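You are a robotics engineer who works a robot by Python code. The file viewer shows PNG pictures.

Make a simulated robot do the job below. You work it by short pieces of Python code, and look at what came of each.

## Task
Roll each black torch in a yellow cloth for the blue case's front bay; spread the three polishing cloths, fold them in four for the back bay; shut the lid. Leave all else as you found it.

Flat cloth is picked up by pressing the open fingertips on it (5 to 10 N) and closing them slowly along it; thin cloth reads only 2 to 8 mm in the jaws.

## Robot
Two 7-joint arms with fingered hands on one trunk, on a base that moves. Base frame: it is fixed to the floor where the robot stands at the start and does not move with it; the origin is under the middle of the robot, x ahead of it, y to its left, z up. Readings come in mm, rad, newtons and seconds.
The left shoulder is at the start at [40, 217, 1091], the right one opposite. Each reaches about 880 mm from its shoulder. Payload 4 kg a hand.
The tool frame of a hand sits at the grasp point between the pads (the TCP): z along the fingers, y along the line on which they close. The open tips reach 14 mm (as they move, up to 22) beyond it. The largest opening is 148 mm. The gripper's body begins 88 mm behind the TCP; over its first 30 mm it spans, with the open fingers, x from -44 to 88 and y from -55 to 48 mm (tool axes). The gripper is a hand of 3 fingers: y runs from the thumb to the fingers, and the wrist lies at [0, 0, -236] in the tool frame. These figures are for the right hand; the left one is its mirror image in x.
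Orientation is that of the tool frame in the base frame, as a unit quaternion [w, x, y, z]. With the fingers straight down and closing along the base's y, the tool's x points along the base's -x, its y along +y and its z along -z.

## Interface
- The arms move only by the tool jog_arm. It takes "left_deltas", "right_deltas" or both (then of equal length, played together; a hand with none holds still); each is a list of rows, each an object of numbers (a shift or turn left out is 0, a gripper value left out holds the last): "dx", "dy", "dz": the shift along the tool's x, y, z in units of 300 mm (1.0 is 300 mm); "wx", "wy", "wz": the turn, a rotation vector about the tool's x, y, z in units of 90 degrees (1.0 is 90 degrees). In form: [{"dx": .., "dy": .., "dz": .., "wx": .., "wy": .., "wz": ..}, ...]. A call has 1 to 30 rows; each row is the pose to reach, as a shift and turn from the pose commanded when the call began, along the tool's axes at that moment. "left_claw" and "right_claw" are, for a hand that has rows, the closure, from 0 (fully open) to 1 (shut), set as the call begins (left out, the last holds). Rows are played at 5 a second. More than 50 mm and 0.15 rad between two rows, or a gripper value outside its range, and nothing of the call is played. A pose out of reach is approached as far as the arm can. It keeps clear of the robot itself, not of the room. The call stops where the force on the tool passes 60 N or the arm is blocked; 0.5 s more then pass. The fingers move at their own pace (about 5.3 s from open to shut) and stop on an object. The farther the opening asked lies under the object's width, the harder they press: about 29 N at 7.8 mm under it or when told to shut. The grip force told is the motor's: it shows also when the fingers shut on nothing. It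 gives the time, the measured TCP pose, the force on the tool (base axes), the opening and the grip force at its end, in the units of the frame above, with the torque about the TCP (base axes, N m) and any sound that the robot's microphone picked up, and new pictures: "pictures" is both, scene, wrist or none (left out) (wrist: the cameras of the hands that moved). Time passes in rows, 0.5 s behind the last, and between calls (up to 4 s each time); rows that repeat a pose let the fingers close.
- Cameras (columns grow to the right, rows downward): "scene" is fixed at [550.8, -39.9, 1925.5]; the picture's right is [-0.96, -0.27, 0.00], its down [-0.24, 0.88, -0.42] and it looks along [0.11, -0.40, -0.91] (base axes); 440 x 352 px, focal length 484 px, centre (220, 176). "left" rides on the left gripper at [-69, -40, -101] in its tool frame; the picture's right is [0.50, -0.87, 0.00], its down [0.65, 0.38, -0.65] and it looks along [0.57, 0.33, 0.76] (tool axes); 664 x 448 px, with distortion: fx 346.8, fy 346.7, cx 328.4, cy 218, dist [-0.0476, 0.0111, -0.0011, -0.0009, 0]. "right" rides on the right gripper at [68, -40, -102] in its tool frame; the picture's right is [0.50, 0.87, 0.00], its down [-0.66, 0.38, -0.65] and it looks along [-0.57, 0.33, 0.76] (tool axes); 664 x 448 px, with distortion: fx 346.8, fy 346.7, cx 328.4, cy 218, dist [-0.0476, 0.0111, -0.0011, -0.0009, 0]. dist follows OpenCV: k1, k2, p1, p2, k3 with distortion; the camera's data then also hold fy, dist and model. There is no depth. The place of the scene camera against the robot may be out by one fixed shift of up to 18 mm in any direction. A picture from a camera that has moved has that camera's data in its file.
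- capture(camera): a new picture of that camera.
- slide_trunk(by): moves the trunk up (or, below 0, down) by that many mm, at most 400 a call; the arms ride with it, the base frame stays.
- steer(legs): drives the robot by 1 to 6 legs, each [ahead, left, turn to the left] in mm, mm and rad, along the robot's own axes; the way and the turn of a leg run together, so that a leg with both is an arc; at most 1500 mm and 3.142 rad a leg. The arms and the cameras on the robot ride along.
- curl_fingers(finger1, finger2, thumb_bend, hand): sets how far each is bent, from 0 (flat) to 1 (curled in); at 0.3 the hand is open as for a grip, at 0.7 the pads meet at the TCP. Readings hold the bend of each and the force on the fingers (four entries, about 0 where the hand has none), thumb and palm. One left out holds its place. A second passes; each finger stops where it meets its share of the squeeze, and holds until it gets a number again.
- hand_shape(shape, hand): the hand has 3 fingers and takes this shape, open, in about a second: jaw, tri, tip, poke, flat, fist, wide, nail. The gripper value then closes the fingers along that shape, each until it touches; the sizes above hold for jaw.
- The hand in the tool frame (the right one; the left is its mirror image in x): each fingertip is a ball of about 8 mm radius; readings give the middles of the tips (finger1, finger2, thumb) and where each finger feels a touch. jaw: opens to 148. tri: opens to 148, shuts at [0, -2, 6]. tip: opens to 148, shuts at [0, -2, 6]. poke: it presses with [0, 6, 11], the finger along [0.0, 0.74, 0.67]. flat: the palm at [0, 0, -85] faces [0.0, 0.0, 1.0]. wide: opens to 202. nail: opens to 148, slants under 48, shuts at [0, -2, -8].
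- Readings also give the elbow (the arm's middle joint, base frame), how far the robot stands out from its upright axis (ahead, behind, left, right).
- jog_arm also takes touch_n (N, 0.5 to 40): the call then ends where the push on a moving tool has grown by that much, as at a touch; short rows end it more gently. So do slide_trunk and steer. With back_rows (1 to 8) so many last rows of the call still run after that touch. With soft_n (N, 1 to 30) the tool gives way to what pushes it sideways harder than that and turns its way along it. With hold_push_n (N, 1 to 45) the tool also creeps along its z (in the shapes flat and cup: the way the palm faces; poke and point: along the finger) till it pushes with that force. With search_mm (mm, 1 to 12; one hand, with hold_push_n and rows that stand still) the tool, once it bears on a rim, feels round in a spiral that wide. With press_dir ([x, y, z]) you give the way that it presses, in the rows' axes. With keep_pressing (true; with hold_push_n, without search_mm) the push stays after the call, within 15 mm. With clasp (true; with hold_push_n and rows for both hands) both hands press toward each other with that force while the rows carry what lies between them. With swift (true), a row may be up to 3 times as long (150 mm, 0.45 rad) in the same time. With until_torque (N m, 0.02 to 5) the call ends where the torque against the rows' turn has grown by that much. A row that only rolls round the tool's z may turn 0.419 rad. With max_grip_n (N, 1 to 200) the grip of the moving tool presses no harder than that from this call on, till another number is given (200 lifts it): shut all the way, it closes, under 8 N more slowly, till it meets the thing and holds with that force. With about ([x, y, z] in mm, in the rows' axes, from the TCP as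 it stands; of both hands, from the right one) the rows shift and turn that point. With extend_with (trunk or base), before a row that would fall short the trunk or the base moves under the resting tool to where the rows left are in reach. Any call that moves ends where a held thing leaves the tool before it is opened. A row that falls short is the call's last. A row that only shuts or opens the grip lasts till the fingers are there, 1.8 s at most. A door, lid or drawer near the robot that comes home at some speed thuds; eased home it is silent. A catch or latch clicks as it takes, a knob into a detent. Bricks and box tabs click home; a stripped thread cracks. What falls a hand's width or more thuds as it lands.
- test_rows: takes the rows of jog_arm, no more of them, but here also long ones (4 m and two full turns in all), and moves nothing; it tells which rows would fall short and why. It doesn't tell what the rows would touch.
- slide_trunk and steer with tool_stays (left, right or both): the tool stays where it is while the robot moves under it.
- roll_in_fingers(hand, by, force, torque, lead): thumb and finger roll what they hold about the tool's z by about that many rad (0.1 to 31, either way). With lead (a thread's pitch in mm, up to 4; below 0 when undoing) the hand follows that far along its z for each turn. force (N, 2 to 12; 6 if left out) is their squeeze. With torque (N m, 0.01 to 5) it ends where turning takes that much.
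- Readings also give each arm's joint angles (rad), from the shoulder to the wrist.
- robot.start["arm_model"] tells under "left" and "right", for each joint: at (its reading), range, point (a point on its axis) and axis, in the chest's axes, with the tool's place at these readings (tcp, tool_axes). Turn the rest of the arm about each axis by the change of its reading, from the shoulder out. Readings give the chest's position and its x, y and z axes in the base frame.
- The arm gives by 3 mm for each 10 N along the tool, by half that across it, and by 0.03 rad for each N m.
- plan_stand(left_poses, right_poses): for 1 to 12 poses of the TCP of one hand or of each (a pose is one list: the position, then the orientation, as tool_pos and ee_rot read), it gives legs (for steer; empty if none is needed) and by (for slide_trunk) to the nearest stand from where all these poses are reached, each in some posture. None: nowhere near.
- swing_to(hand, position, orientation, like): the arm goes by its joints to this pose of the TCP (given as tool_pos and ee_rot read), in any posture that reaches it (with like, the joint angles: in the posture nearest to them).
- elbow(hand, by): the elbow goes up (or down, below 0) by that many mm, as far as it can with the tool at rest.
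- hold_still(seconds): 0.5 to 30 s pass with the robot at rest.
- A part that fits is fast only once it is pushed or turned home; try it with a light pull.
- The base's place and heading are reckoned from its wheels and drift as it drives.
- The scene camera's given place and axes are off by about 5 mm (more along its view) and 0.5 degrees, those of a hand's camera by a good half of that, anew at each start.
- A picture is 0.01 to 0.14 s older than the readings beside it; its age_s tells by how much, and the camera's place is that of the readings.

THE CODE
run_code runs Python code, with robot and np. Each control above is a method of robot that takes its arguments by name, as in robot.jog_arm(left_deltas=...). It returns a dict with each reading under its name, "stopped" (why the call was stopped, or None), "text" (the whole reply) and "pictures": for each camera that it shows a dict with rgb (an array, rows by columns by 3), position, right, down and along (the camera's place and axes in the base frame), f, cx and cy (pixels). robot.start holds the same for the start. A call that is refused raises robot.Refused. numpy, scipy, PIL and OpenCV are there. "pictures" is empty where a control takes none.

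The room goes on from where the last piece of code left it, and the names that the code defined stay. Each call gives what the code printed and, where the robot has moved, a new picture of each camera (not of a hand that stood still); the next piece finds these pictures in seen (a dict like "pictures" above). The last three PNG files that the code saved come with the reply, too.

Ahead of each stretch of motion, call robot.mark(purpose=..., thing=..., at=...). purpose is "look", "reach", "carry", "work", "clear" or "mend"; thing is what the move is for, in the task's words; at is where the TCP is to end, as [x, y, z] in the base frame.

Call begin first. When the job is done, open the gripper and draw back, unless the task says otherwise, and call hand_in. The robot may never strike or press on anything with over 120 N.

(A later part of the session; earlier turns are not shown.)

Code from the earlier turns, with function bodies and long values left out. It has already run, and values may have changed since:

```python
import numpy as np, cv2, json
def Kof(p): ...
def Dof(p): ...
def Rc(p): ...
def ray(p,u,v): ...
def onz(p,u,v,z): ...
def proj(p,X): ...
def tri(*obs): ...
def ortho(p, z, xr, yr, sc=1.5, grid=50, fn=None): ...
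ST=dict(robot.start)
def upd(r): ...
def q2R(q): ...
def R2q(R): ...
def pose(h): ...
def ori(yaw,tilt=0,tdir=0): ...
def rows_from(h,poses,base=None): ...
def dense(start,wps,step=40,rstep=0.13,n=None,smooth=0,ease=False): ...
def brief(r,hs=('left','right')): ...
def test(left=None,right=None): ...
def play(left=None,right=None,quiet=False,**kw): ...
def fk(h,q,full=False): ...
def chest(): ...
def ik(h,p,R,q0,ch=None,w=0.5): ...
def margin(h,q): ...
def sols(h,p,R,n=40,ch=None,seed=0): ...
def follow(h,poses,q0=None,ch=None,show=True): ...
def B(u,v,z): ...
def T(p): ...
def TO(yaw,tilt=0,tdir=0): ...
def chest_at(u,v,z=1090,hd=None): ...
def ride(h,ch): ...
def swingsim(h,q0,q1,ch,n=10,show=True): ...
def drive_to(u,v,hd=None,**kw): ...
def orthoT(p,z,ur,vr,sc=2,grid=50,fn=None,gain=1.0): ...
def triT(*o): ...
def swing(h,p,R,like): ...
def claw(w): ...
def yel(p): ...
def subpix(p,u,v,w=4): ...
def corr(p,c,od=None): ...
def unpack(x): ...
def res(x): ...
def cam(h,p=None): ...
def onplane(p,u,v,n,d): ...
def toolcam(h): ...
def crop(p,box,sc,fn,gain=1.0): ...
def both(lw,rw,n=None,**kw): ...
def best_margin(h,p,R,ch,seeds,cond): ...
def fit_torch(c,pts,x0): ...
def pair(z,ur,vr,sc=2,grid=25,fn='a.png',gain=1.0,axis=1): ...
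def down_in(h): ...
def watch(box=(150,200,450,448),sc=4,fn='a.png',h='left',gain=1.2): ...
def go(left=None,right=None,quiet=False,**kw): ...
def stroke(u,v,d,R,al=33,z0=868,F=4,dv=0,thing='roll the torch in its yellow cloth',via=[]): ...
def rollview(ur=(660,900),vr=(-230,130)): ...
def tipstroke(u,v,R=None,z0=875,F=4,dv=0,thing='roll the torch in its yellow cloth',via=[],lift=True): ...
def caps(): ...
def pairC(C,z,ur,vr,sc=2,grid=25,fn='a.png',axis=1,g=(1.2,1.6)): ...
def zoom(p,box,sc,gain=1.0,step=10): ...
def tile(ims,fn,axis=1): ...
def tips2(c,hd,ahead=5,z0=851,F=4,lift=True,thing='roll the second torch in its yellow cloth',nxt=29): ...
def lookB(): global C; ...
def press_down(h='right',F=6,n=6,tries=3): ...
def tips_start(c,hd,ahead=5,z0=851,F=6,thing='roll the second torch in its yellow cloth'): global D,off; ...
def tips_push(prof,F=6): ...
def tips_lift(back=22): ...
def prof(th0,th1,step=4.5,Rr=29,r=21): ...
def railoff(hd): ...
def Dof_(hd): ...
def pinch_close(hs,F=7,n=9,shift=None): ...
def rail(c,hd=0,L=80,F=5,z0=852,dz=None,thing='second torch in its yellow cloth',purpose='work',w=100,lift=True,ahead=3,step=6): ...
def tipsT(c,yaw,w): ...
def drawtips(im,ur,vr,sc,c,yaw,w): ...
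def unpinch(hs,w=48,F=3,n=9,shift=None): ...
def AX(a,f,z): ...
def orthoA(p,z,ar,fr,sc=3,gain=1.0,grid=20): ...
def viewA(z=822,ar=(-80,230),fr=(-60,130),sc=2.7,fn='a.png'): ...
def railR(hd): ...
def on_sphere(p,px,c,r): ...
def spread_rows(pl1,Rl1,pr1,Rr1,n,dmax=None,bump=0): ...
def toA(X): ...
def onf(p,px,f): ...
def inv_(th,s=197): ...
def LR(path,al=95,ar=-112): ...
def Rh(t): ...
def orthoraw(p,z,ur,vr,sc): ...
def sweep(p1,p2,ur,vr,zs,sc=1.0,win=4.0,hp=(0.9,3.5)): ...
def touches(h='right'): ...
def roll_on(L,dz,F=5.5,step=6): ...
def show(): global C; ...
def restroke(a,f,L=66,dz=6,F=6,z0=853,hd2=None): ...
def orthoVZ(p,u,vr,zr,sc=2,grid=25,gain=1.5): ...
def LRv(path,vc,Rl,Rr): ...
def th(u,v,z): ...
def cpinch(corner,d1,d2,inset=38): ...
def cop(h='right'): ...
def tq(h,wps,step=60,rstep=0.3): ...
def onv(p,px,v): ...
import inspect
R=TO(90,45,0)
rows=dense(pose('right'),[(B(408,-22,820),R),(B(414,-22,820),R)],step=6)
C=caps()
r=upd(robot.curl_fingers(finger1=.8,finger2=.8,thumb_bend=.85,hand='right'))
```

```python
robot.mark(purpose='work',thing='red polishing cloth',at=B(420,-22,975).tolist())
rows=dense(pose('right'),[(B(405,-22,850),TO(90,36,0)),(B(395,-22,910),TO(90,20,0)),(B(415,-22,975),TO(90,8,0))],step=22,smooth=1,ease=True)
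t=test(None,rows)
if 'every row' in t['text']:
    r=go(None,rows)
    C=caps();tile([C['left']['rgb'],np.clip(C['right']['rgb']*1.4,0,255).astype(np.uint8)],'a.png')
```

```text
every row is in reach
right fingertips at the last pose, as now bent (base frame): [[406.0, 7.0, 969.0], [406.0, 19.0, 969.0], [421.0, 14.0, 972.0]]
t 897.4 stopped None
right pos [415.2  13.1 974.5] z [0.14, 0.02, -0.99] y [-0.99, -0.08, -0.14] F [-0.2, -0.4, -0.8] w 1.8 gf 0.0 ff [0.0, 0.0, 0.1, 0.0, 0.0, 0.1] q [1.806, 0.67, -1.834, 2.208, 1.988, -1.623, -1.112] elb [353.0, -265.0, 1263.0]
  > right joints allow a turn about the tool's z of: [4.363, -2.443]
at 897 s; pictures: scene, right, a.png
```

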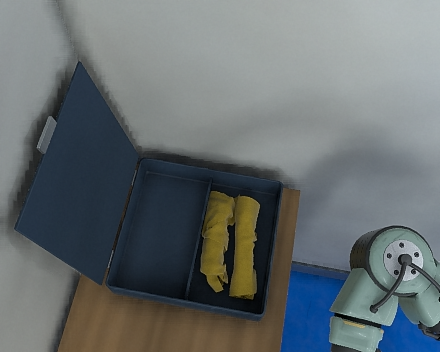

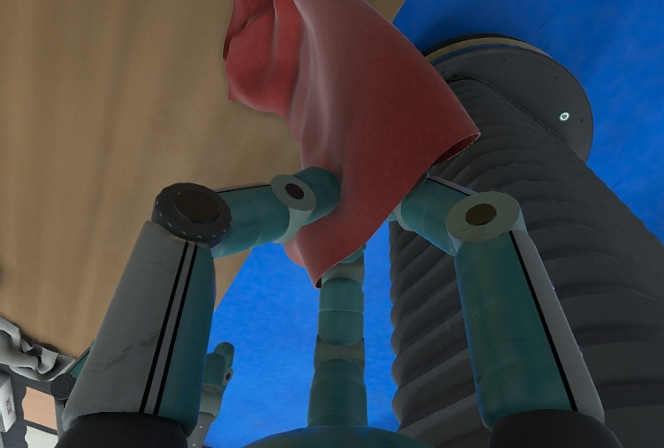

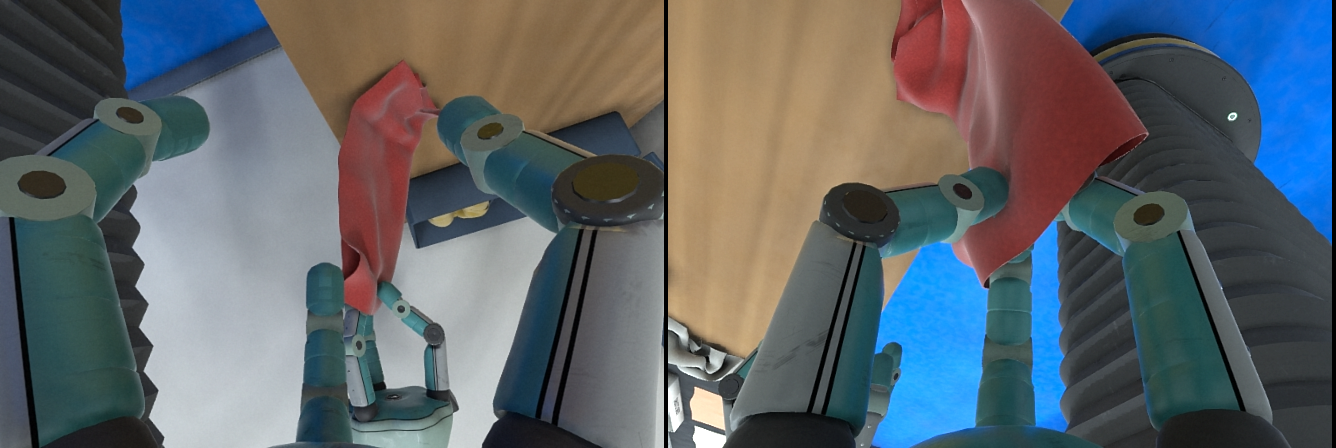

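```python
tile([np.rot90(zoom(C['left'],(320,40,470,330),3,1.3,20),2),zoom(C['right'],(200,0,380,140),4.5,1.8,20)],'a.png')
pairC(C,805,(400,580),(-110,70),3,10,'b.png')
```

```text
at 897 s; pictures: a.png, b.png
```

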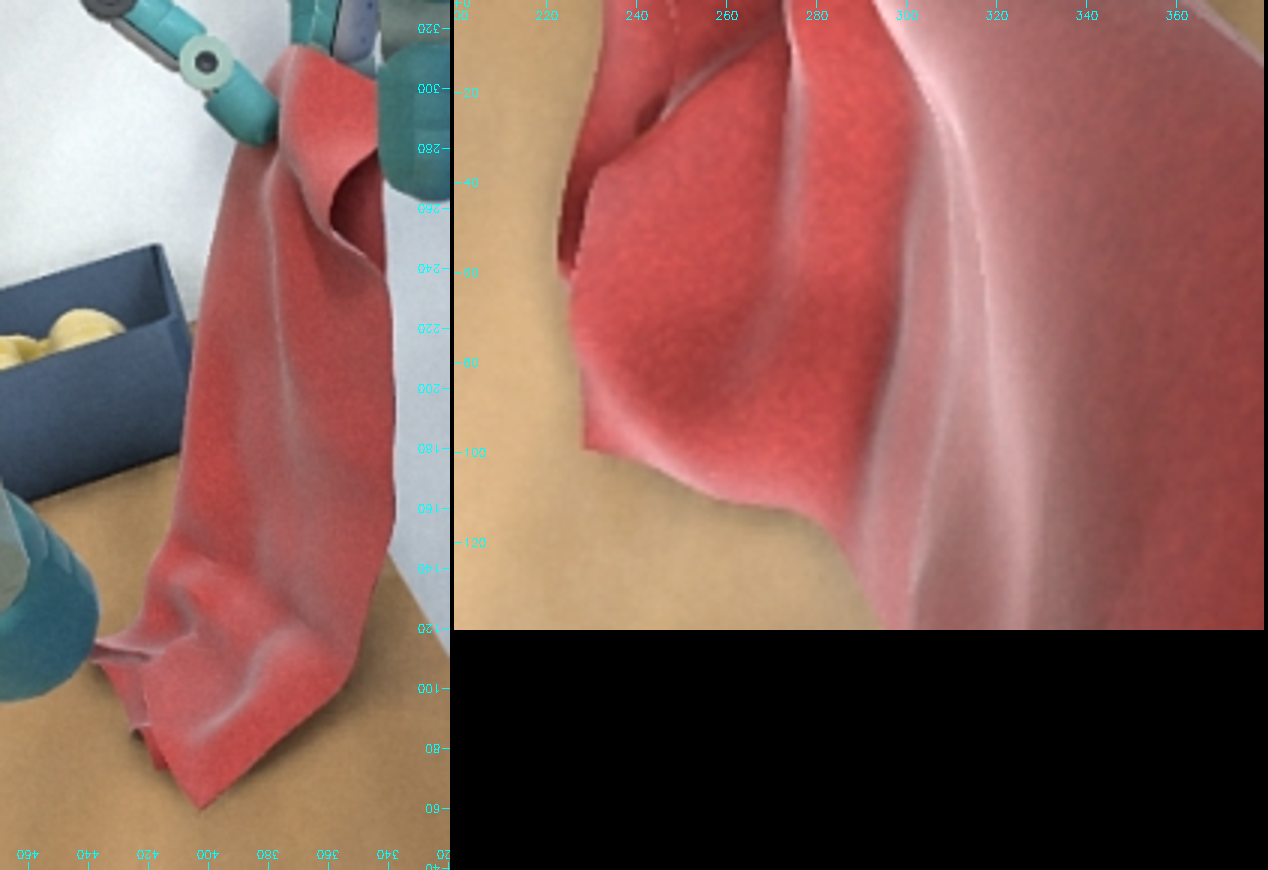

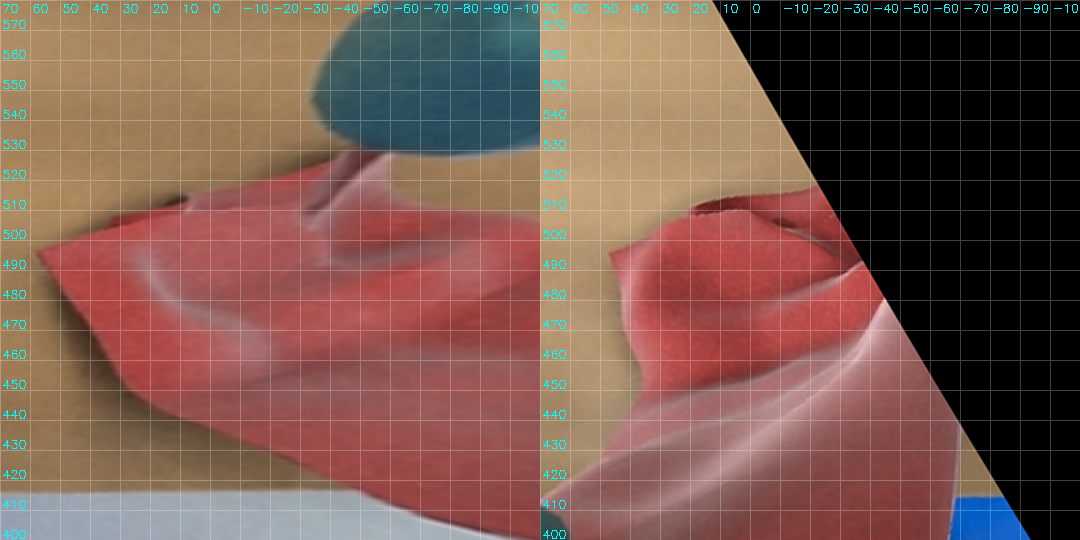

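```python
robot.mark(purpose='work',thing='red polishing cloth',at=B(378,-22,912).tolist())
rows=dense(pose('right'),[(B(390,-22,964),TO(90,8,0)),(B(374,-22,946),TO(90,6,0)),(B(378,-22,912),TO(90,0,0))],step=14,smooth=1,ease=True)
t=test(None,rows)
if 'every row' in t['text']:
    r=go(None,rows)
    C=caps();tile([np.rot90(zoom(C['left'],(250,30,470,300),3,1.3,20),2),np.clip(C['right']['rgb']*1.6,0,255).astype(np.uint8)],'a.png')
    pairC(C,805,(360,560),(-110,70),3,10,'b.png')
```

```text
every row is in reach
right fingertips at the last pose, as now bent (base frame): [[368.0, 4.0, 908.0], [369.0, 15.0, 909.0], [383.0, 11.0, 910.0]]
t 900.2 stopped None
right pos [378.8  10.8 912. ] z [0.0, -0.0, -1.0] y [-1.0, -0.08, 0.0] F [0.2, -0.4, 0.4] w 1.8 gf 0.0 ff [0.1, 0.2, 0.1, 0.0, 0.0, 0.1] q [1.672, 0.653, -1.885, 2.204, 1.946, -1.578, -1.117] elb [362.0, -259.0, 1222.0]
  > right joints allow a turn about the tool's z of: [4.363, -2.443]
at 900 s; pictures: scene, right, a.png, b.png
```

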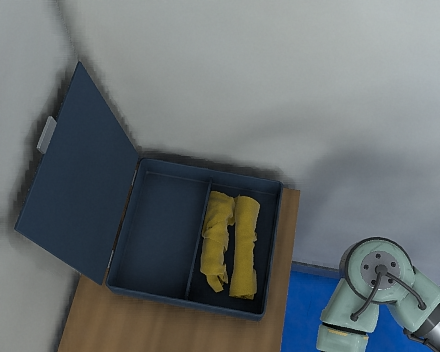

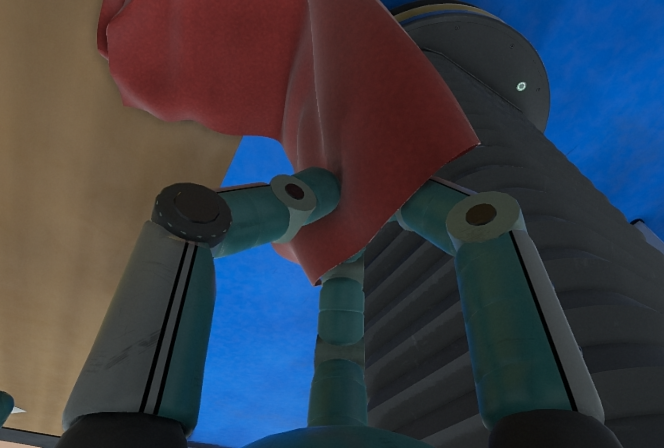

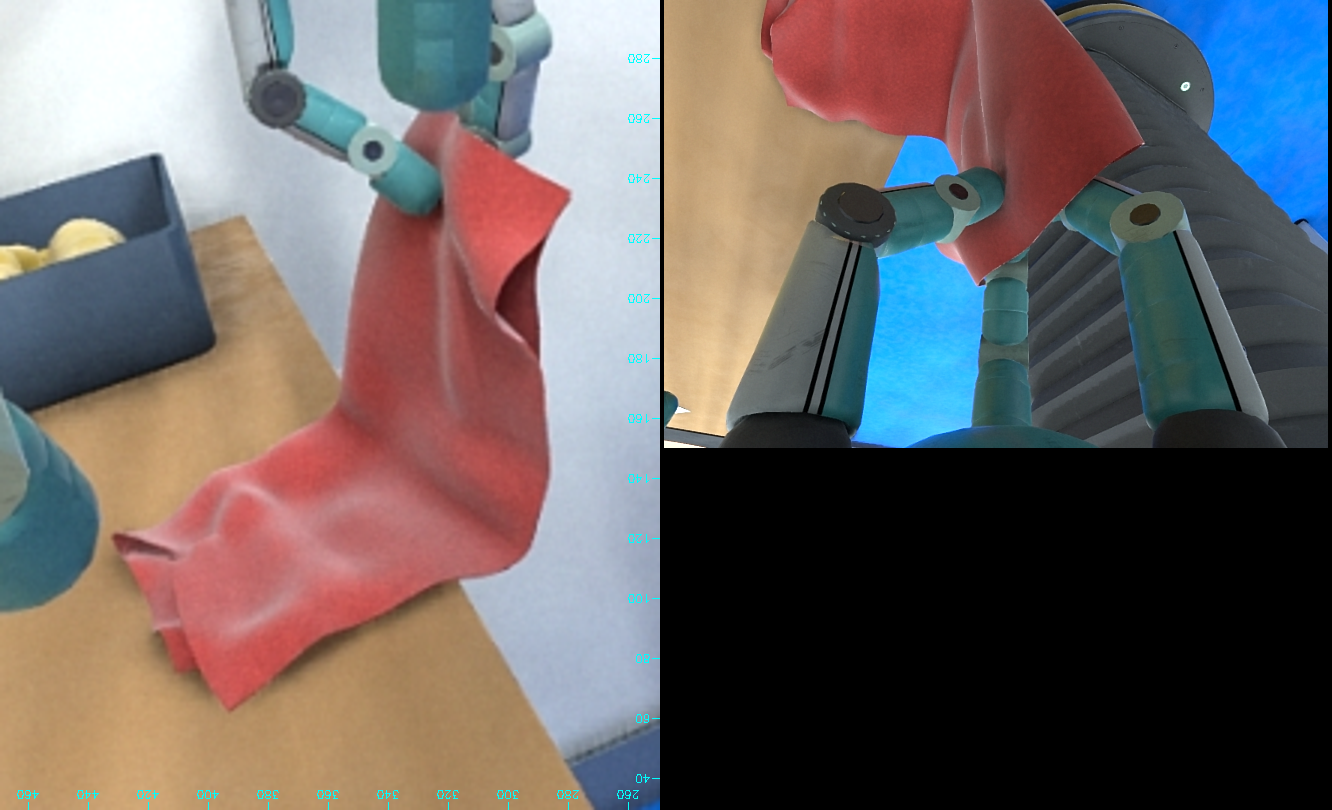

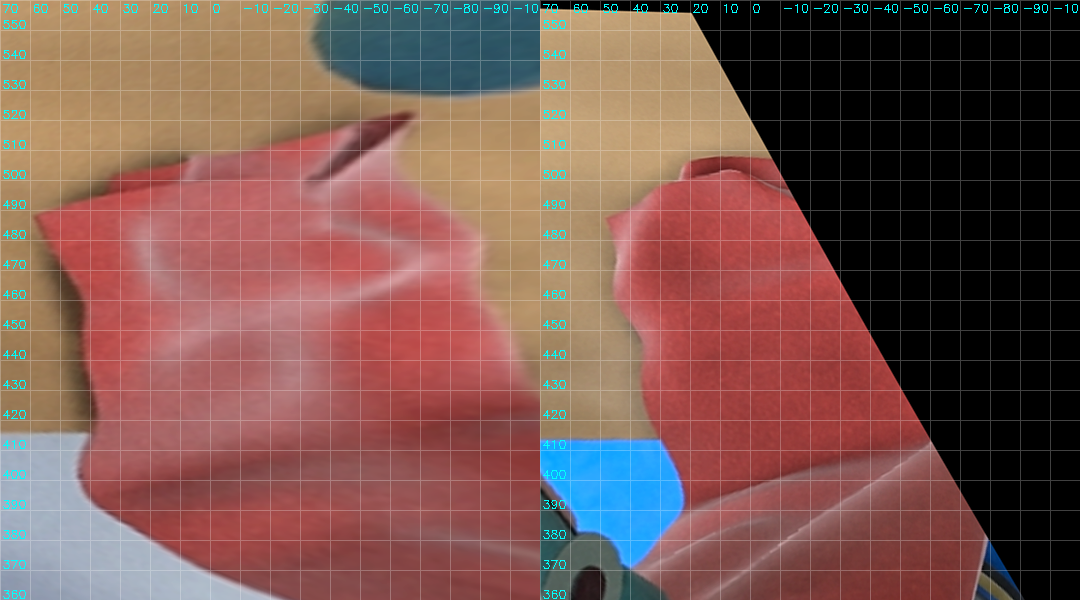

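```python
robot.mark(purpose='work',thing='red polishing cloth',at=B(405,-16,900).tolist())
rows=dense(pose('right'),[(B(350,-22,918),TO(90,3,0)),(B(334,-24,918),TO(90,6,0)),(B(345,-23,905),TO(92,2,0)),(B(375,-20,903),TO(94,4,180)),(B(405,-16,898),TO(96,12,180))],step=13,smooth=0,ease=True)
t=test(None,rows)
if 'every row' in t['text']:
    r=go(None,rows)
    C=caps();tile([np.rot90(zoom(C['left'],(250,30,470,300),3,1.3,20),2),np.clip(C['right']['rgb']*1.6,0,255).astype(np.uint8)],'a.png')
    pairC(C,805,(350,550),(-110,70),3,10,'b.png')
```

```text
every row is in reach
right fingertips at the last pose, as now bent (base frame): [[394.0, 10.0, 896.0], [394.0, 21.0, 897.0], [409.0, 19.0, 895.0]]
t 902.8 stopped None
right pos [404.7  19.1 898.4] z [-0.21, -0.02, -0.98] y [-0.96, -0.19, 0.21] F [0.1, -0.1, 0.2] w 1.8 gf 0.1 ff [0.1, 0.0, 0.0, 0.0, 0.0, 0.1] q [1.616, 0.586, -1.862, 1.897, 2.211, -1.627, -1.491] elb [374.0, -237.0, 1206.0]
  > right joints allow a turn about the tool's z of: [4.887, -2.269]
at 903 s; pictures: scene, right, a.png, b.png
```

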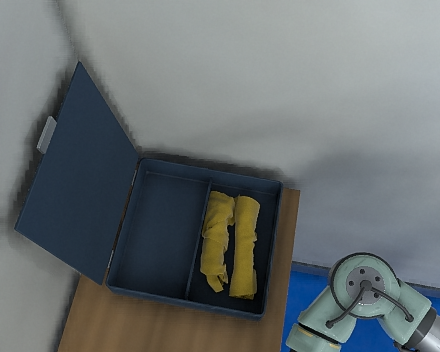

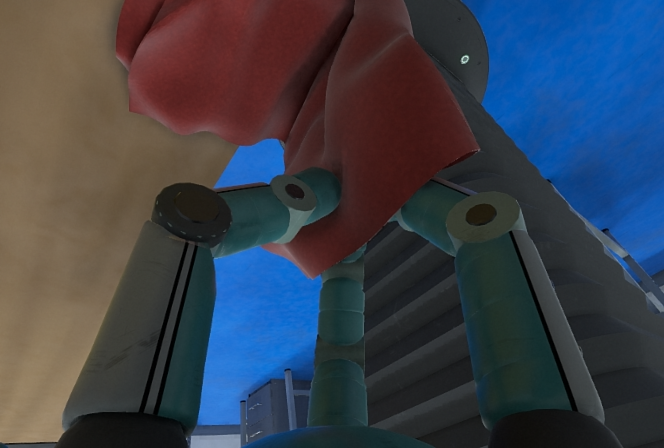

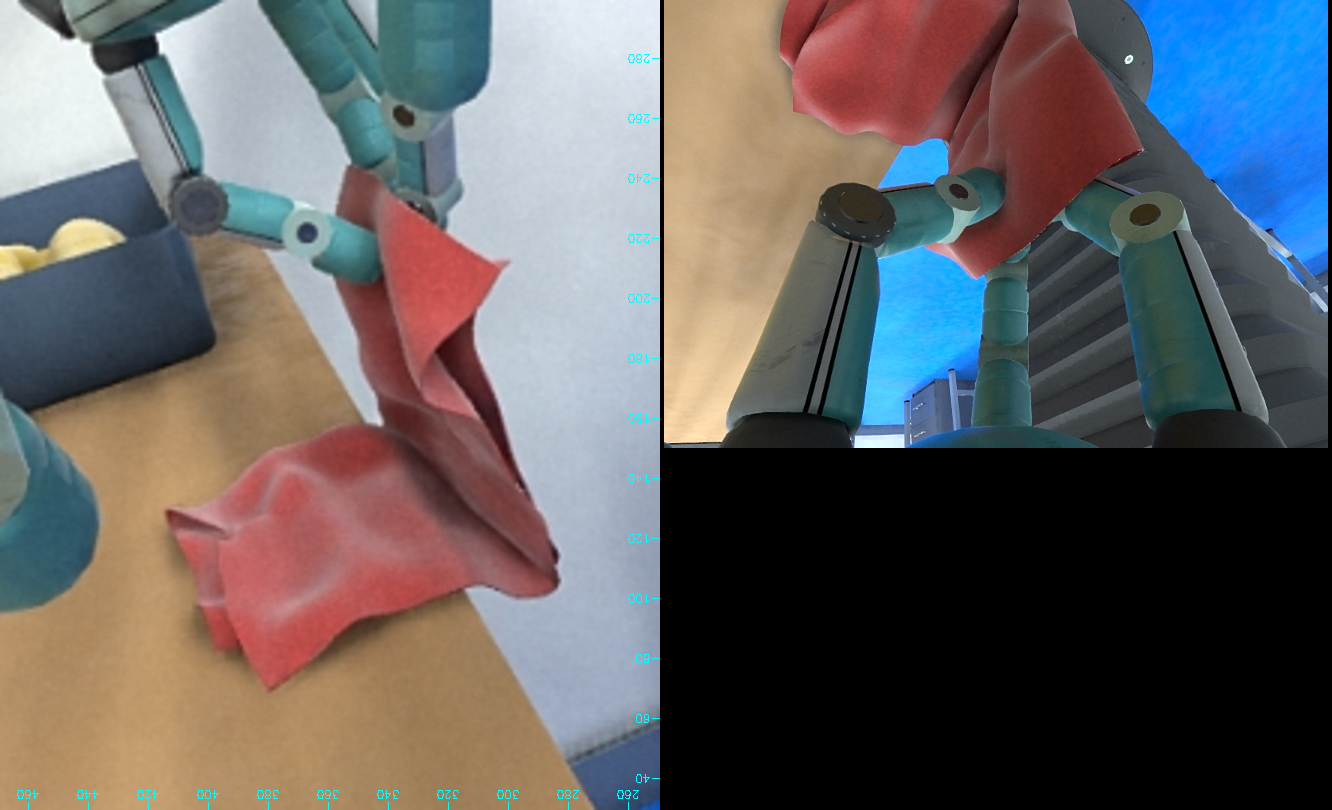

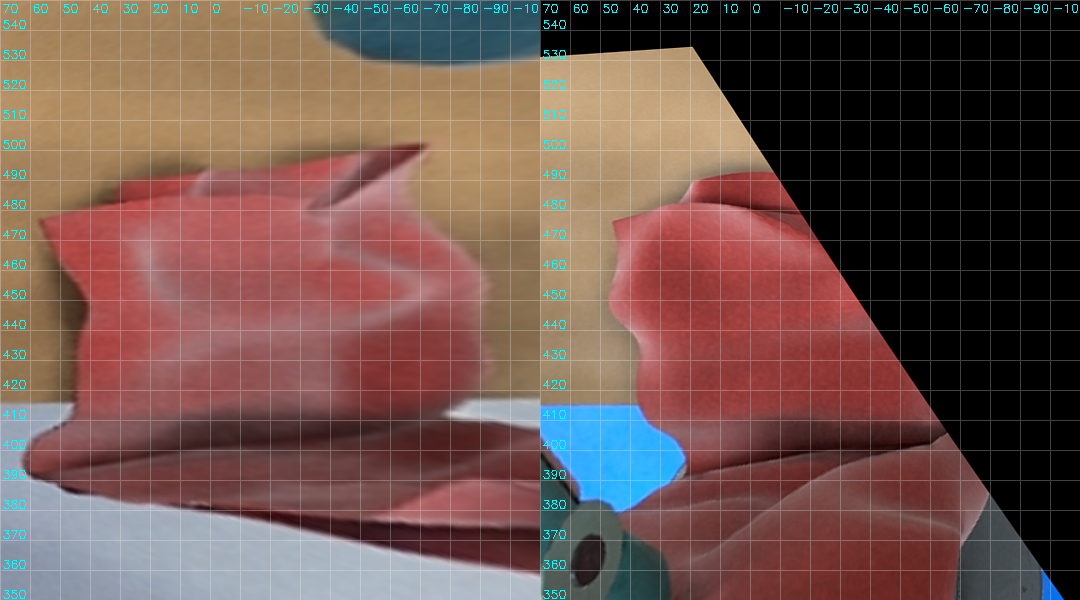

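```python
robot.mark(purpose='work',thing='red polishing cloth',at=B(472,-10,846).tolist())
rows=dense(pose('right'),[(B(438,-13,886),TO(97,24,180)),(B(462,-11,864),TO(98,35,180)),(B(472,-10,846),TO(98,42,180))],step=12,smooth=1,ease=True)
t=test(None,rows)
if 'every row' in t['text']:
    r=go(None,rows)
    C=caps();tile([np.rot90(zoom(C['left'],(260,40,450,240),3.6,1.3,20),2),np.clip(C['right']['rgb']*1.6,0,255).astype(np.uint8)],'a.png')
    pairC(C,812,(350,550),(-110,70),3,10,'b.png')
```

```text
every row is in reach
right fingertips at the last pose, as now bent (base frame): [[462.0, 21.0, 850.0], [462.0, 32.0, 850.0], [473.0, 30.0, 841.0]]
t 905.9 stopped None
right pos [471.6  29.3 845.9] z [-0.66, -0.06, -0.75] y [-0.72, -0.2, 0.66] F [1.5, 1.1, 1.3] w 1.8 gf 0.0 ff [0.0, 0.1, 0.1, 0.0, 0.0, 0.0] q [1.323, 0.185, -1.688, 0.723, 2.85, -2.445, -1.768] elb [393.1, -94.0, 1106.0]
  > right joints allow a turn about the tool's z of: [4.712, -1.571]
at 906 s; pictures: scene, right, a.png, b.png
```

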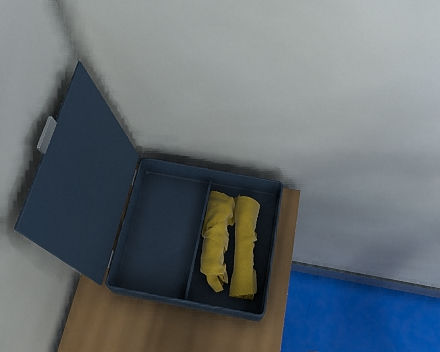

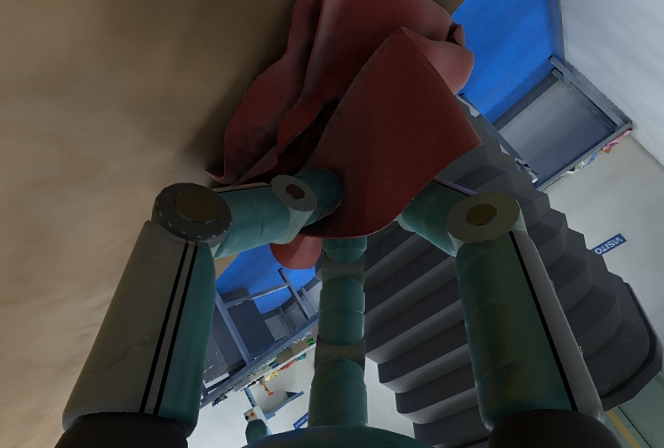

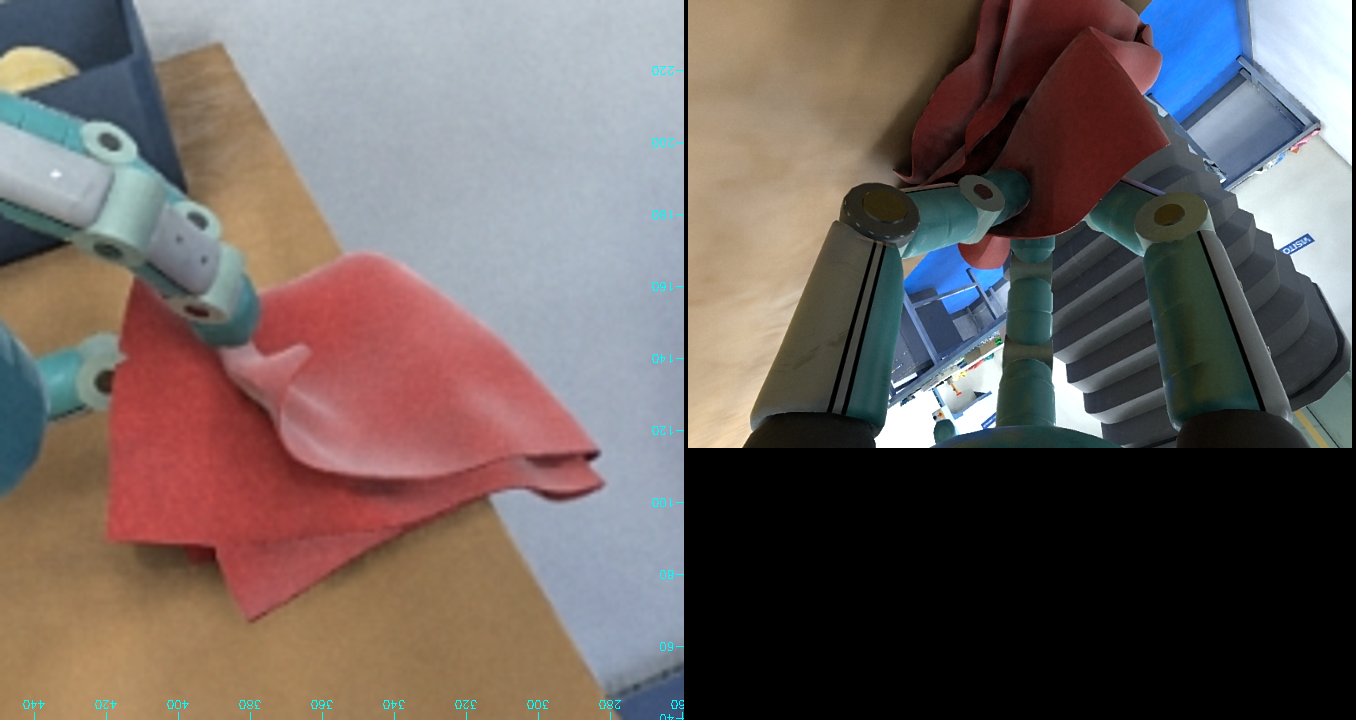

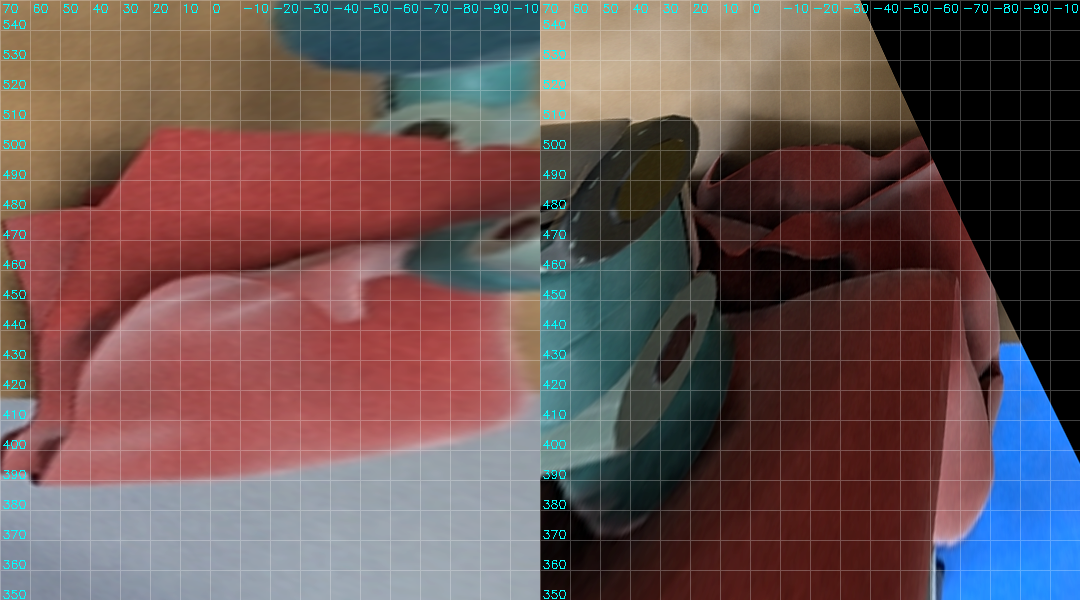

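```python
robot.mark(purpose='clear',thing='red polishing cloth',at=B(545,-12,880).tolist())
r=upd(robot.curl_fingers(finger1=.68,finger2=.68,thumb_bend=.58,hand='right'));print(ST['right_bend'],ST['right_fingertips'],ST['right_ft_force'])
rows=dense(pose('right'),[(B(500,-10,848),TO(97,34,180)),(B(530,-10,858),TO(95,22,180)),(B(535,-14,890),TO(92,8,180))],step=18,smooth=1,ease=True)
t=test(None,rows)
if 'every row' in t['text']:
    r=go(None,rows)
    C=caps();tile([np.rot90(zoom(C['left'],(260,40,450,240),3.6,1.3,20),2),np.clip(C['right']['rgb']*1.6,0,255).astype(np.uint8)],'a.png')
    pairC(C,812,(350,550),(-110,70),3,10,'b.png')
```

```text
[0.68, 0.68, 0.57] [[10.3, 5.7, 5.9], [-10.7, 6.0, 5.8], [-0.1, -32.3, 5.9]] [1.6, 1.4, 1.2]
every row is in reach
right fingertips at the last pose, as now bent (base frame): [[528.0, 21.0, 885.0], [526.0, 41.0, 885.0], [564.0, 35.0, 880.0]]
t 908.8 stopped None
right pos [533.3  31.  890.5] z [-0.14, -0.01, -0.99] y [-0.98, -0.12, 0.14] F [0.8, 0.4, 0.5] w 24.2 gf 0.0 ff [0.0, 0.1, 0.0, 0.1, 0.0, 0.1] q [1.417, 0.442, -1.536, 1.361, 2.178, -1.939, -1.62] elb [388.0, -186.0, 1148.0]
  > right joints allow a turn about the tool's z of: [5.236, -1.745]
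at 909 s; pictures: scene, right, a.png, b.png
```

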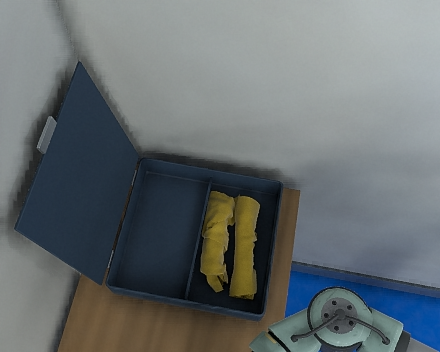

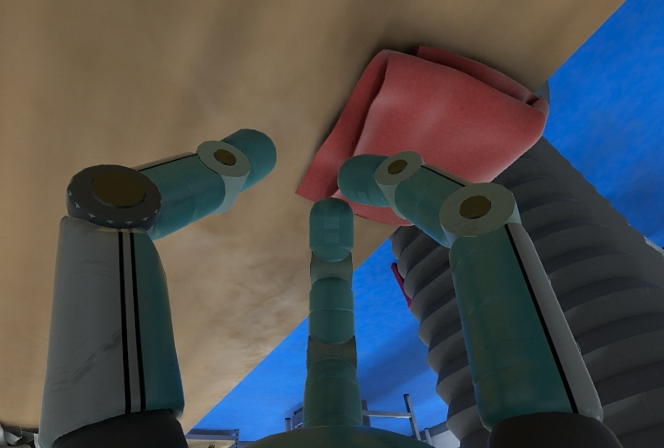

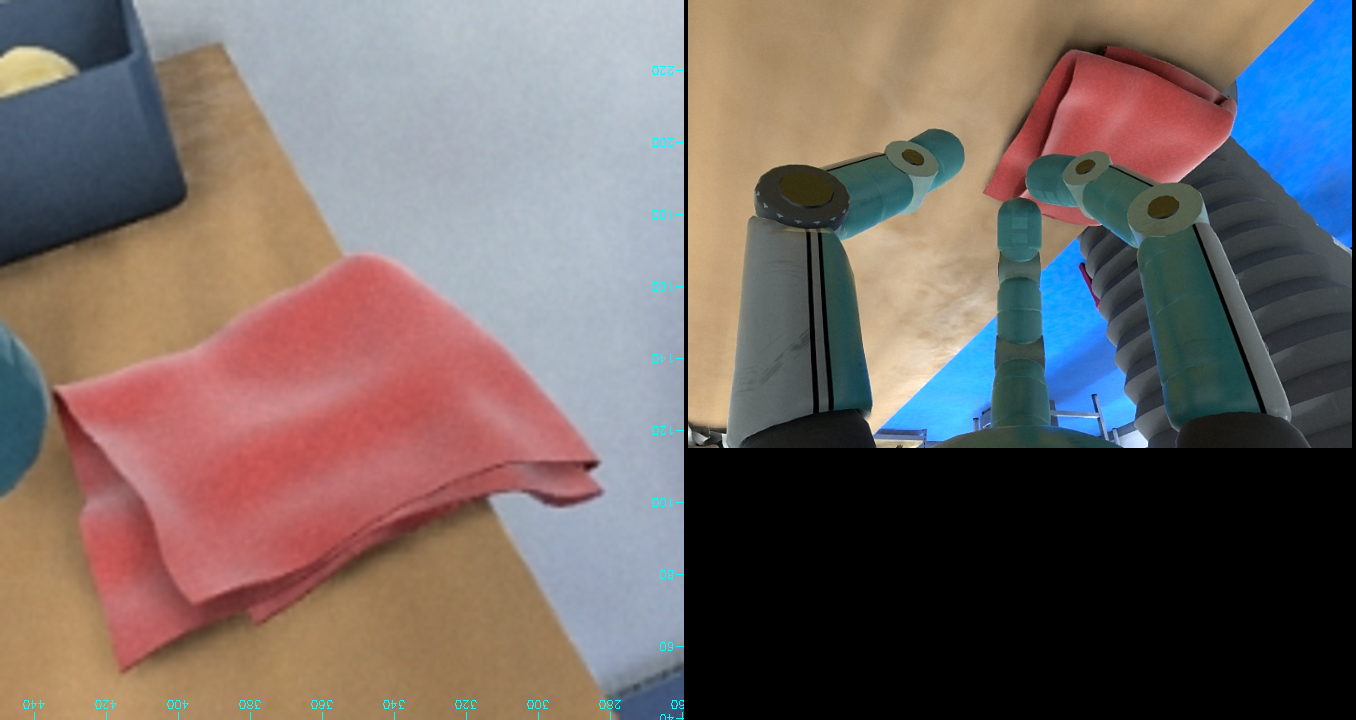

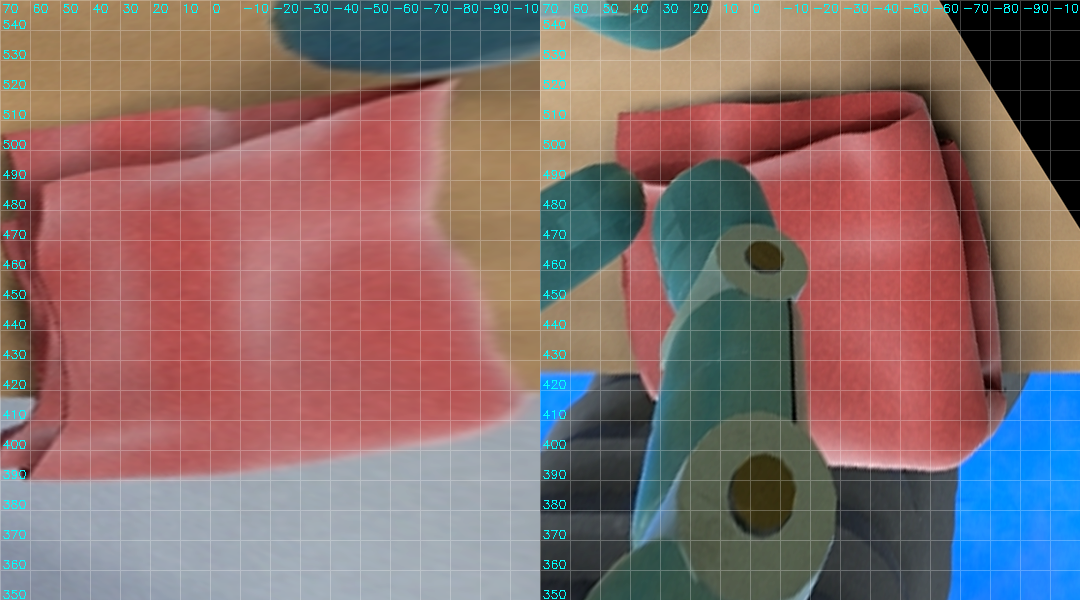

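```python
robot.mark(purpose='reach',thing='folded red polishing cloth',at=B(401,-12,788).tolist())
r=upd(robot.curl_fingers(finger1=.68,finger2=.68,thumb_bend=.27,hand='right'));print(ST['right_bend'],ST['right_fingertips'])
R=TO(92,45,0)
rows=dense(pose('right'),[(B(460,-13,885),TO(92,18,0)),(B(380,-12,858),TO(92,38,0)),(B(362,-12,815),TO(92,42,0)),(B(376,-12,787),R),(B(401,-12,788),R)],step=30,smooth=1,ease=True)
t=test(None,rows)
if 'every row' in t['text']:
    r=go(None,rows)
    C=caps();tile([np.rot90(zoom(C['left'],(240,40,430,240),3.6,1.3,20),2),np.clip(C['right']['rgb']*1.6,0,255).astype(np.uint8)],'a.png')
```

```text
[0.68, 0.68, 0.3] [[10.3, 5.7, 5.9], [-10.7, 6.0, 5.8], [-0.2, -90.0, 4.0]]
every row is in reach
right fingertips at the last pose, as now bent (base frame): [[401.0, 12.0, 780.0], [399.0, 32.0, 779.0], [466.0, 31.0, 849.0]]
t 913.8 stopped None
right pos [400.3  22.1 787.9] z [0.7, 0.06, -0.71] y [-0.7, -0.09, -0.7] F [-0.7, -0.1, -0.5] w 80.6 gf 0.1 ff [0.0, 0.0, 0.0, 0.1, 0.0, 0.1] q [1.033, 0.604, -1.998, 2.314, 0.684, -2.054, -0.562] elb [319.0, -249.0, 1027.0]
  > right joints allow a turn about the tool's z of: [4.712, -2.967]
at 914 s; pictures: scene, right, a.png
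```

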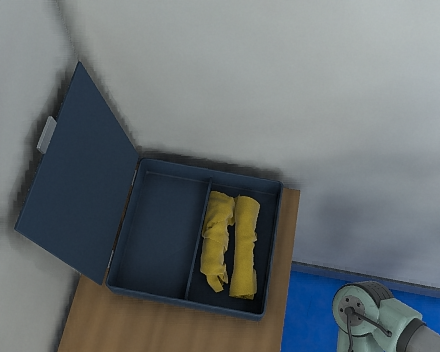

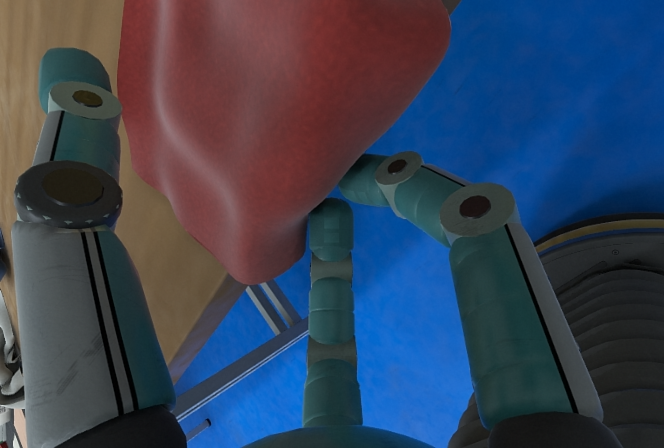

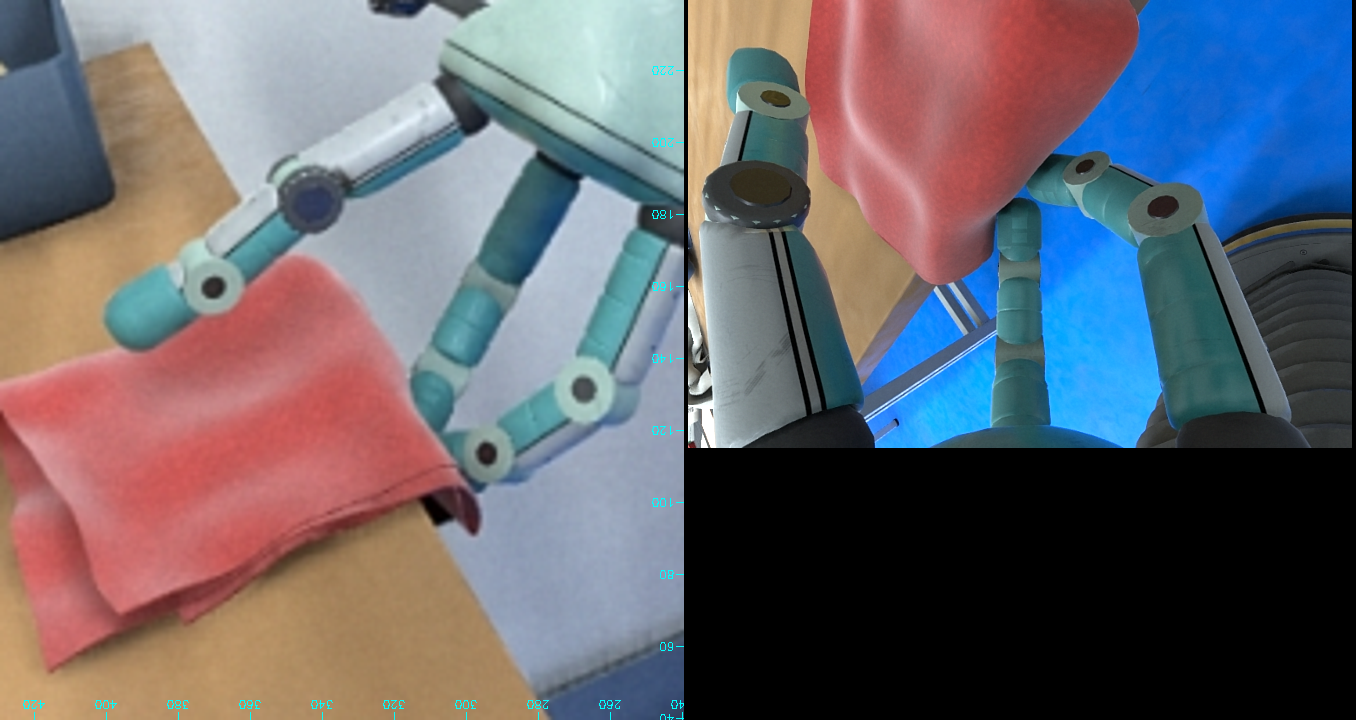

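```python
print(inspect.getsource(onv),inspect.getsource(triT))
for v in (35,45): print(v,onv(C['left'],(297,92),v),onv(C['left'],(282,104),v),onv(C['left'],(283,112),v),onv(C['left'],(303,110),v))
tile([np.rot90(zoom(C['left'],(270,70,350,150),8,1.5,10),2),zoom(C['right'],(220,100,420,300),3.2,1.8,20)],'a.png')
```

```text
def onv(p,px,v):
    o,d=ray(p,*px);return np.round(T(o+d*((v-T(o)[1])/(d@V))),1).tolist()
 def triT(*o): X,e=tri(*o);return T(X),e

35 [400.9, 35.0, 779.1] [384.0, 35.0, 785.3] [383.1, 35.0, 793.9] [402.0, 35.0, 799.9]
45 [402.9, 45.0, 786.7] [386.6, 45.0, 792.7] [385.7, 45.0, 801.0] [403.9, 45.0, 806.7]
at 914 s; pictures: a.png
```

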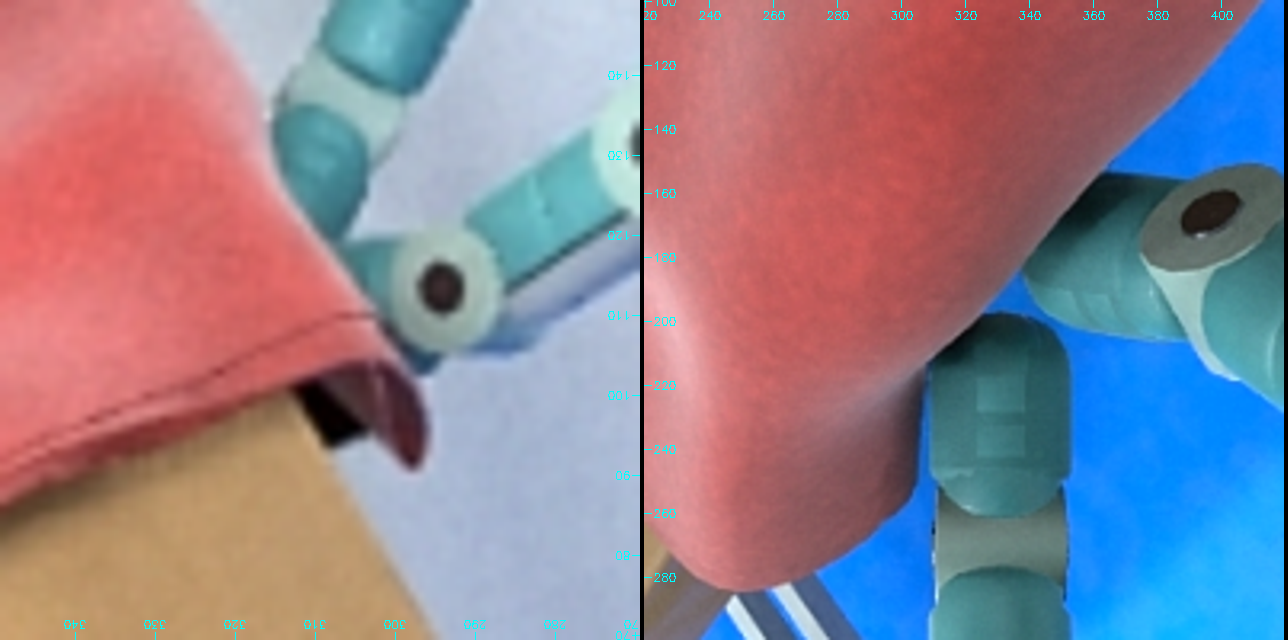

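```python
robot.mark(purpose='mend',thing='folded red polishing cloth',at=B(388,-12,770).tolist())
R=TO(92,45,0)
rows=dense(pose('right'),[(B(388,-12,779),R),(B(388,-12,770),R)],step=9)
t=test(None,rows)
if 'every row' in t['text']:
    r=go(None,rows)
    C=caps();tile([np.rot90(zoom(C['left'],(240,40,430,240),3.6,1.3,20),2),np.clip(C['right']['rgb']*1.6,0,255).astype(np.uint8)],'a.png')
```

```text
every row is in reach
right fingertips at the last pose, as now bent (base frame): [[389.0, 11.0, 762.0], [386.0, 31.0, 762.0], [452.0, 30.0, 831.0]]
t 914.7 stopped None
right pos [387.4  20.  770.9] z [0.71, 0.06, -0.7] y [-0.7, -0.1, -0.71] F [-0.3, -0.7, -0.7] w 80.6 gf 0.1 ff [0.0, 0.1, 0.0, 0.1, 0.0, 0.0] q [0.991, 0.59, -2.04, 2.29, 0.628, -2.07, -0.525] elb [313.0, -245.0, 1014.0]
  > right joints allow a turn about the tool's z of: [4.887, -2.967]
at 915 s; pictures: scene, right, a.png
```

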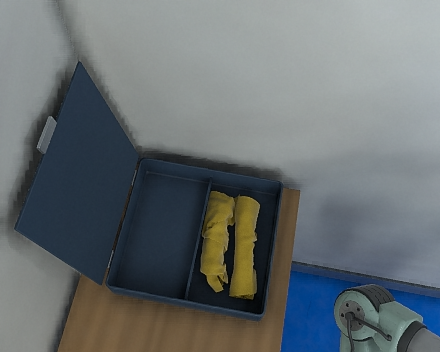

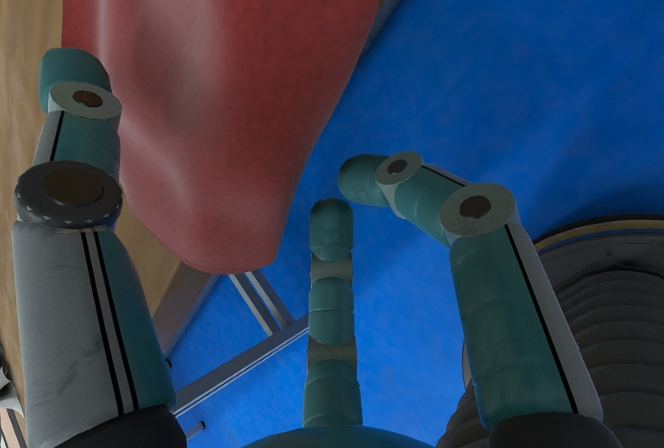

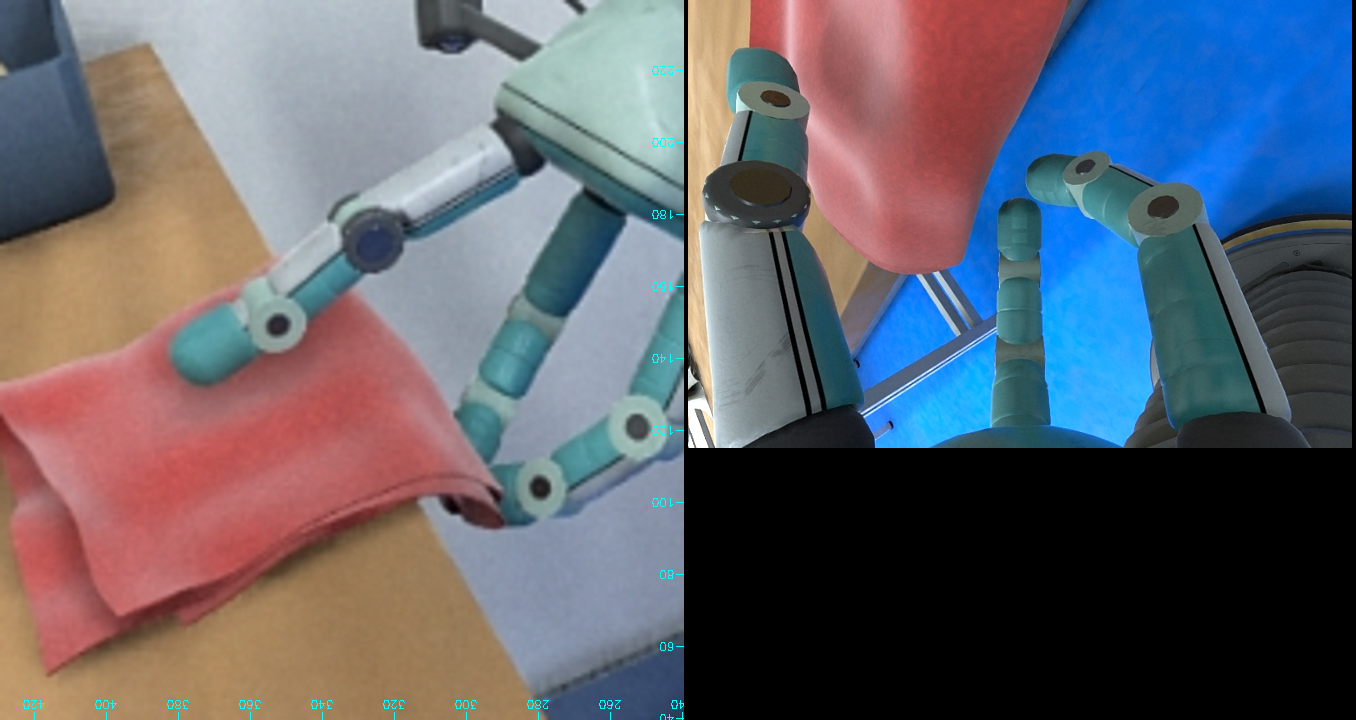

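```python
robot.mark(purpose='reach',thing='folded red polishing cloth',at=B(412,-12,820).tolist())
R=TO(92,45,0)
rows=dense(pose('right'),[(B(402,-12,771),R),(B(402,-12,808),R),(B(406,-12,818),R),(B(412,-12,820),R)],step=9)
t=test(None,rows)
if 'every row' in t['text']:
    r=go(None,rows)
    C=caps();tile([np.rot90(zoom(C['left'],(240,40,430,240),3.6,1.3,20),2),np.clip(C['right']['rgb']*1.6,0,255).astype(np.uint8)],'a.png')
```

```text
every row is in reach
right fingertips at the last pose, as now bent (base frame): [[413.0, 14.0, 811.0], [411.0, 34.0, 811.0], [477.0, 32.0, 879.0]]
t 916.8 stopped None
right pos [411.9  23.1 819.5] z [0.7, 0.06, -0.71] y [-0.71, -0.1, -0.7] F [-0.3, -0.3, -0.9] w 80.6 gf 0.0 ff [0.1, 0.0, 0.1, 0.0, 0.1, 0.0] q [1.096, 0.618, -1.95, 2.368, 0.792, -2.086, -0.574] elb [329.0, -252.0, 1047.0]
  > right joints allow a turn about the tool's z of: [4.712, -2.967]
at 917 s; pictures: scene, right, a.png
```

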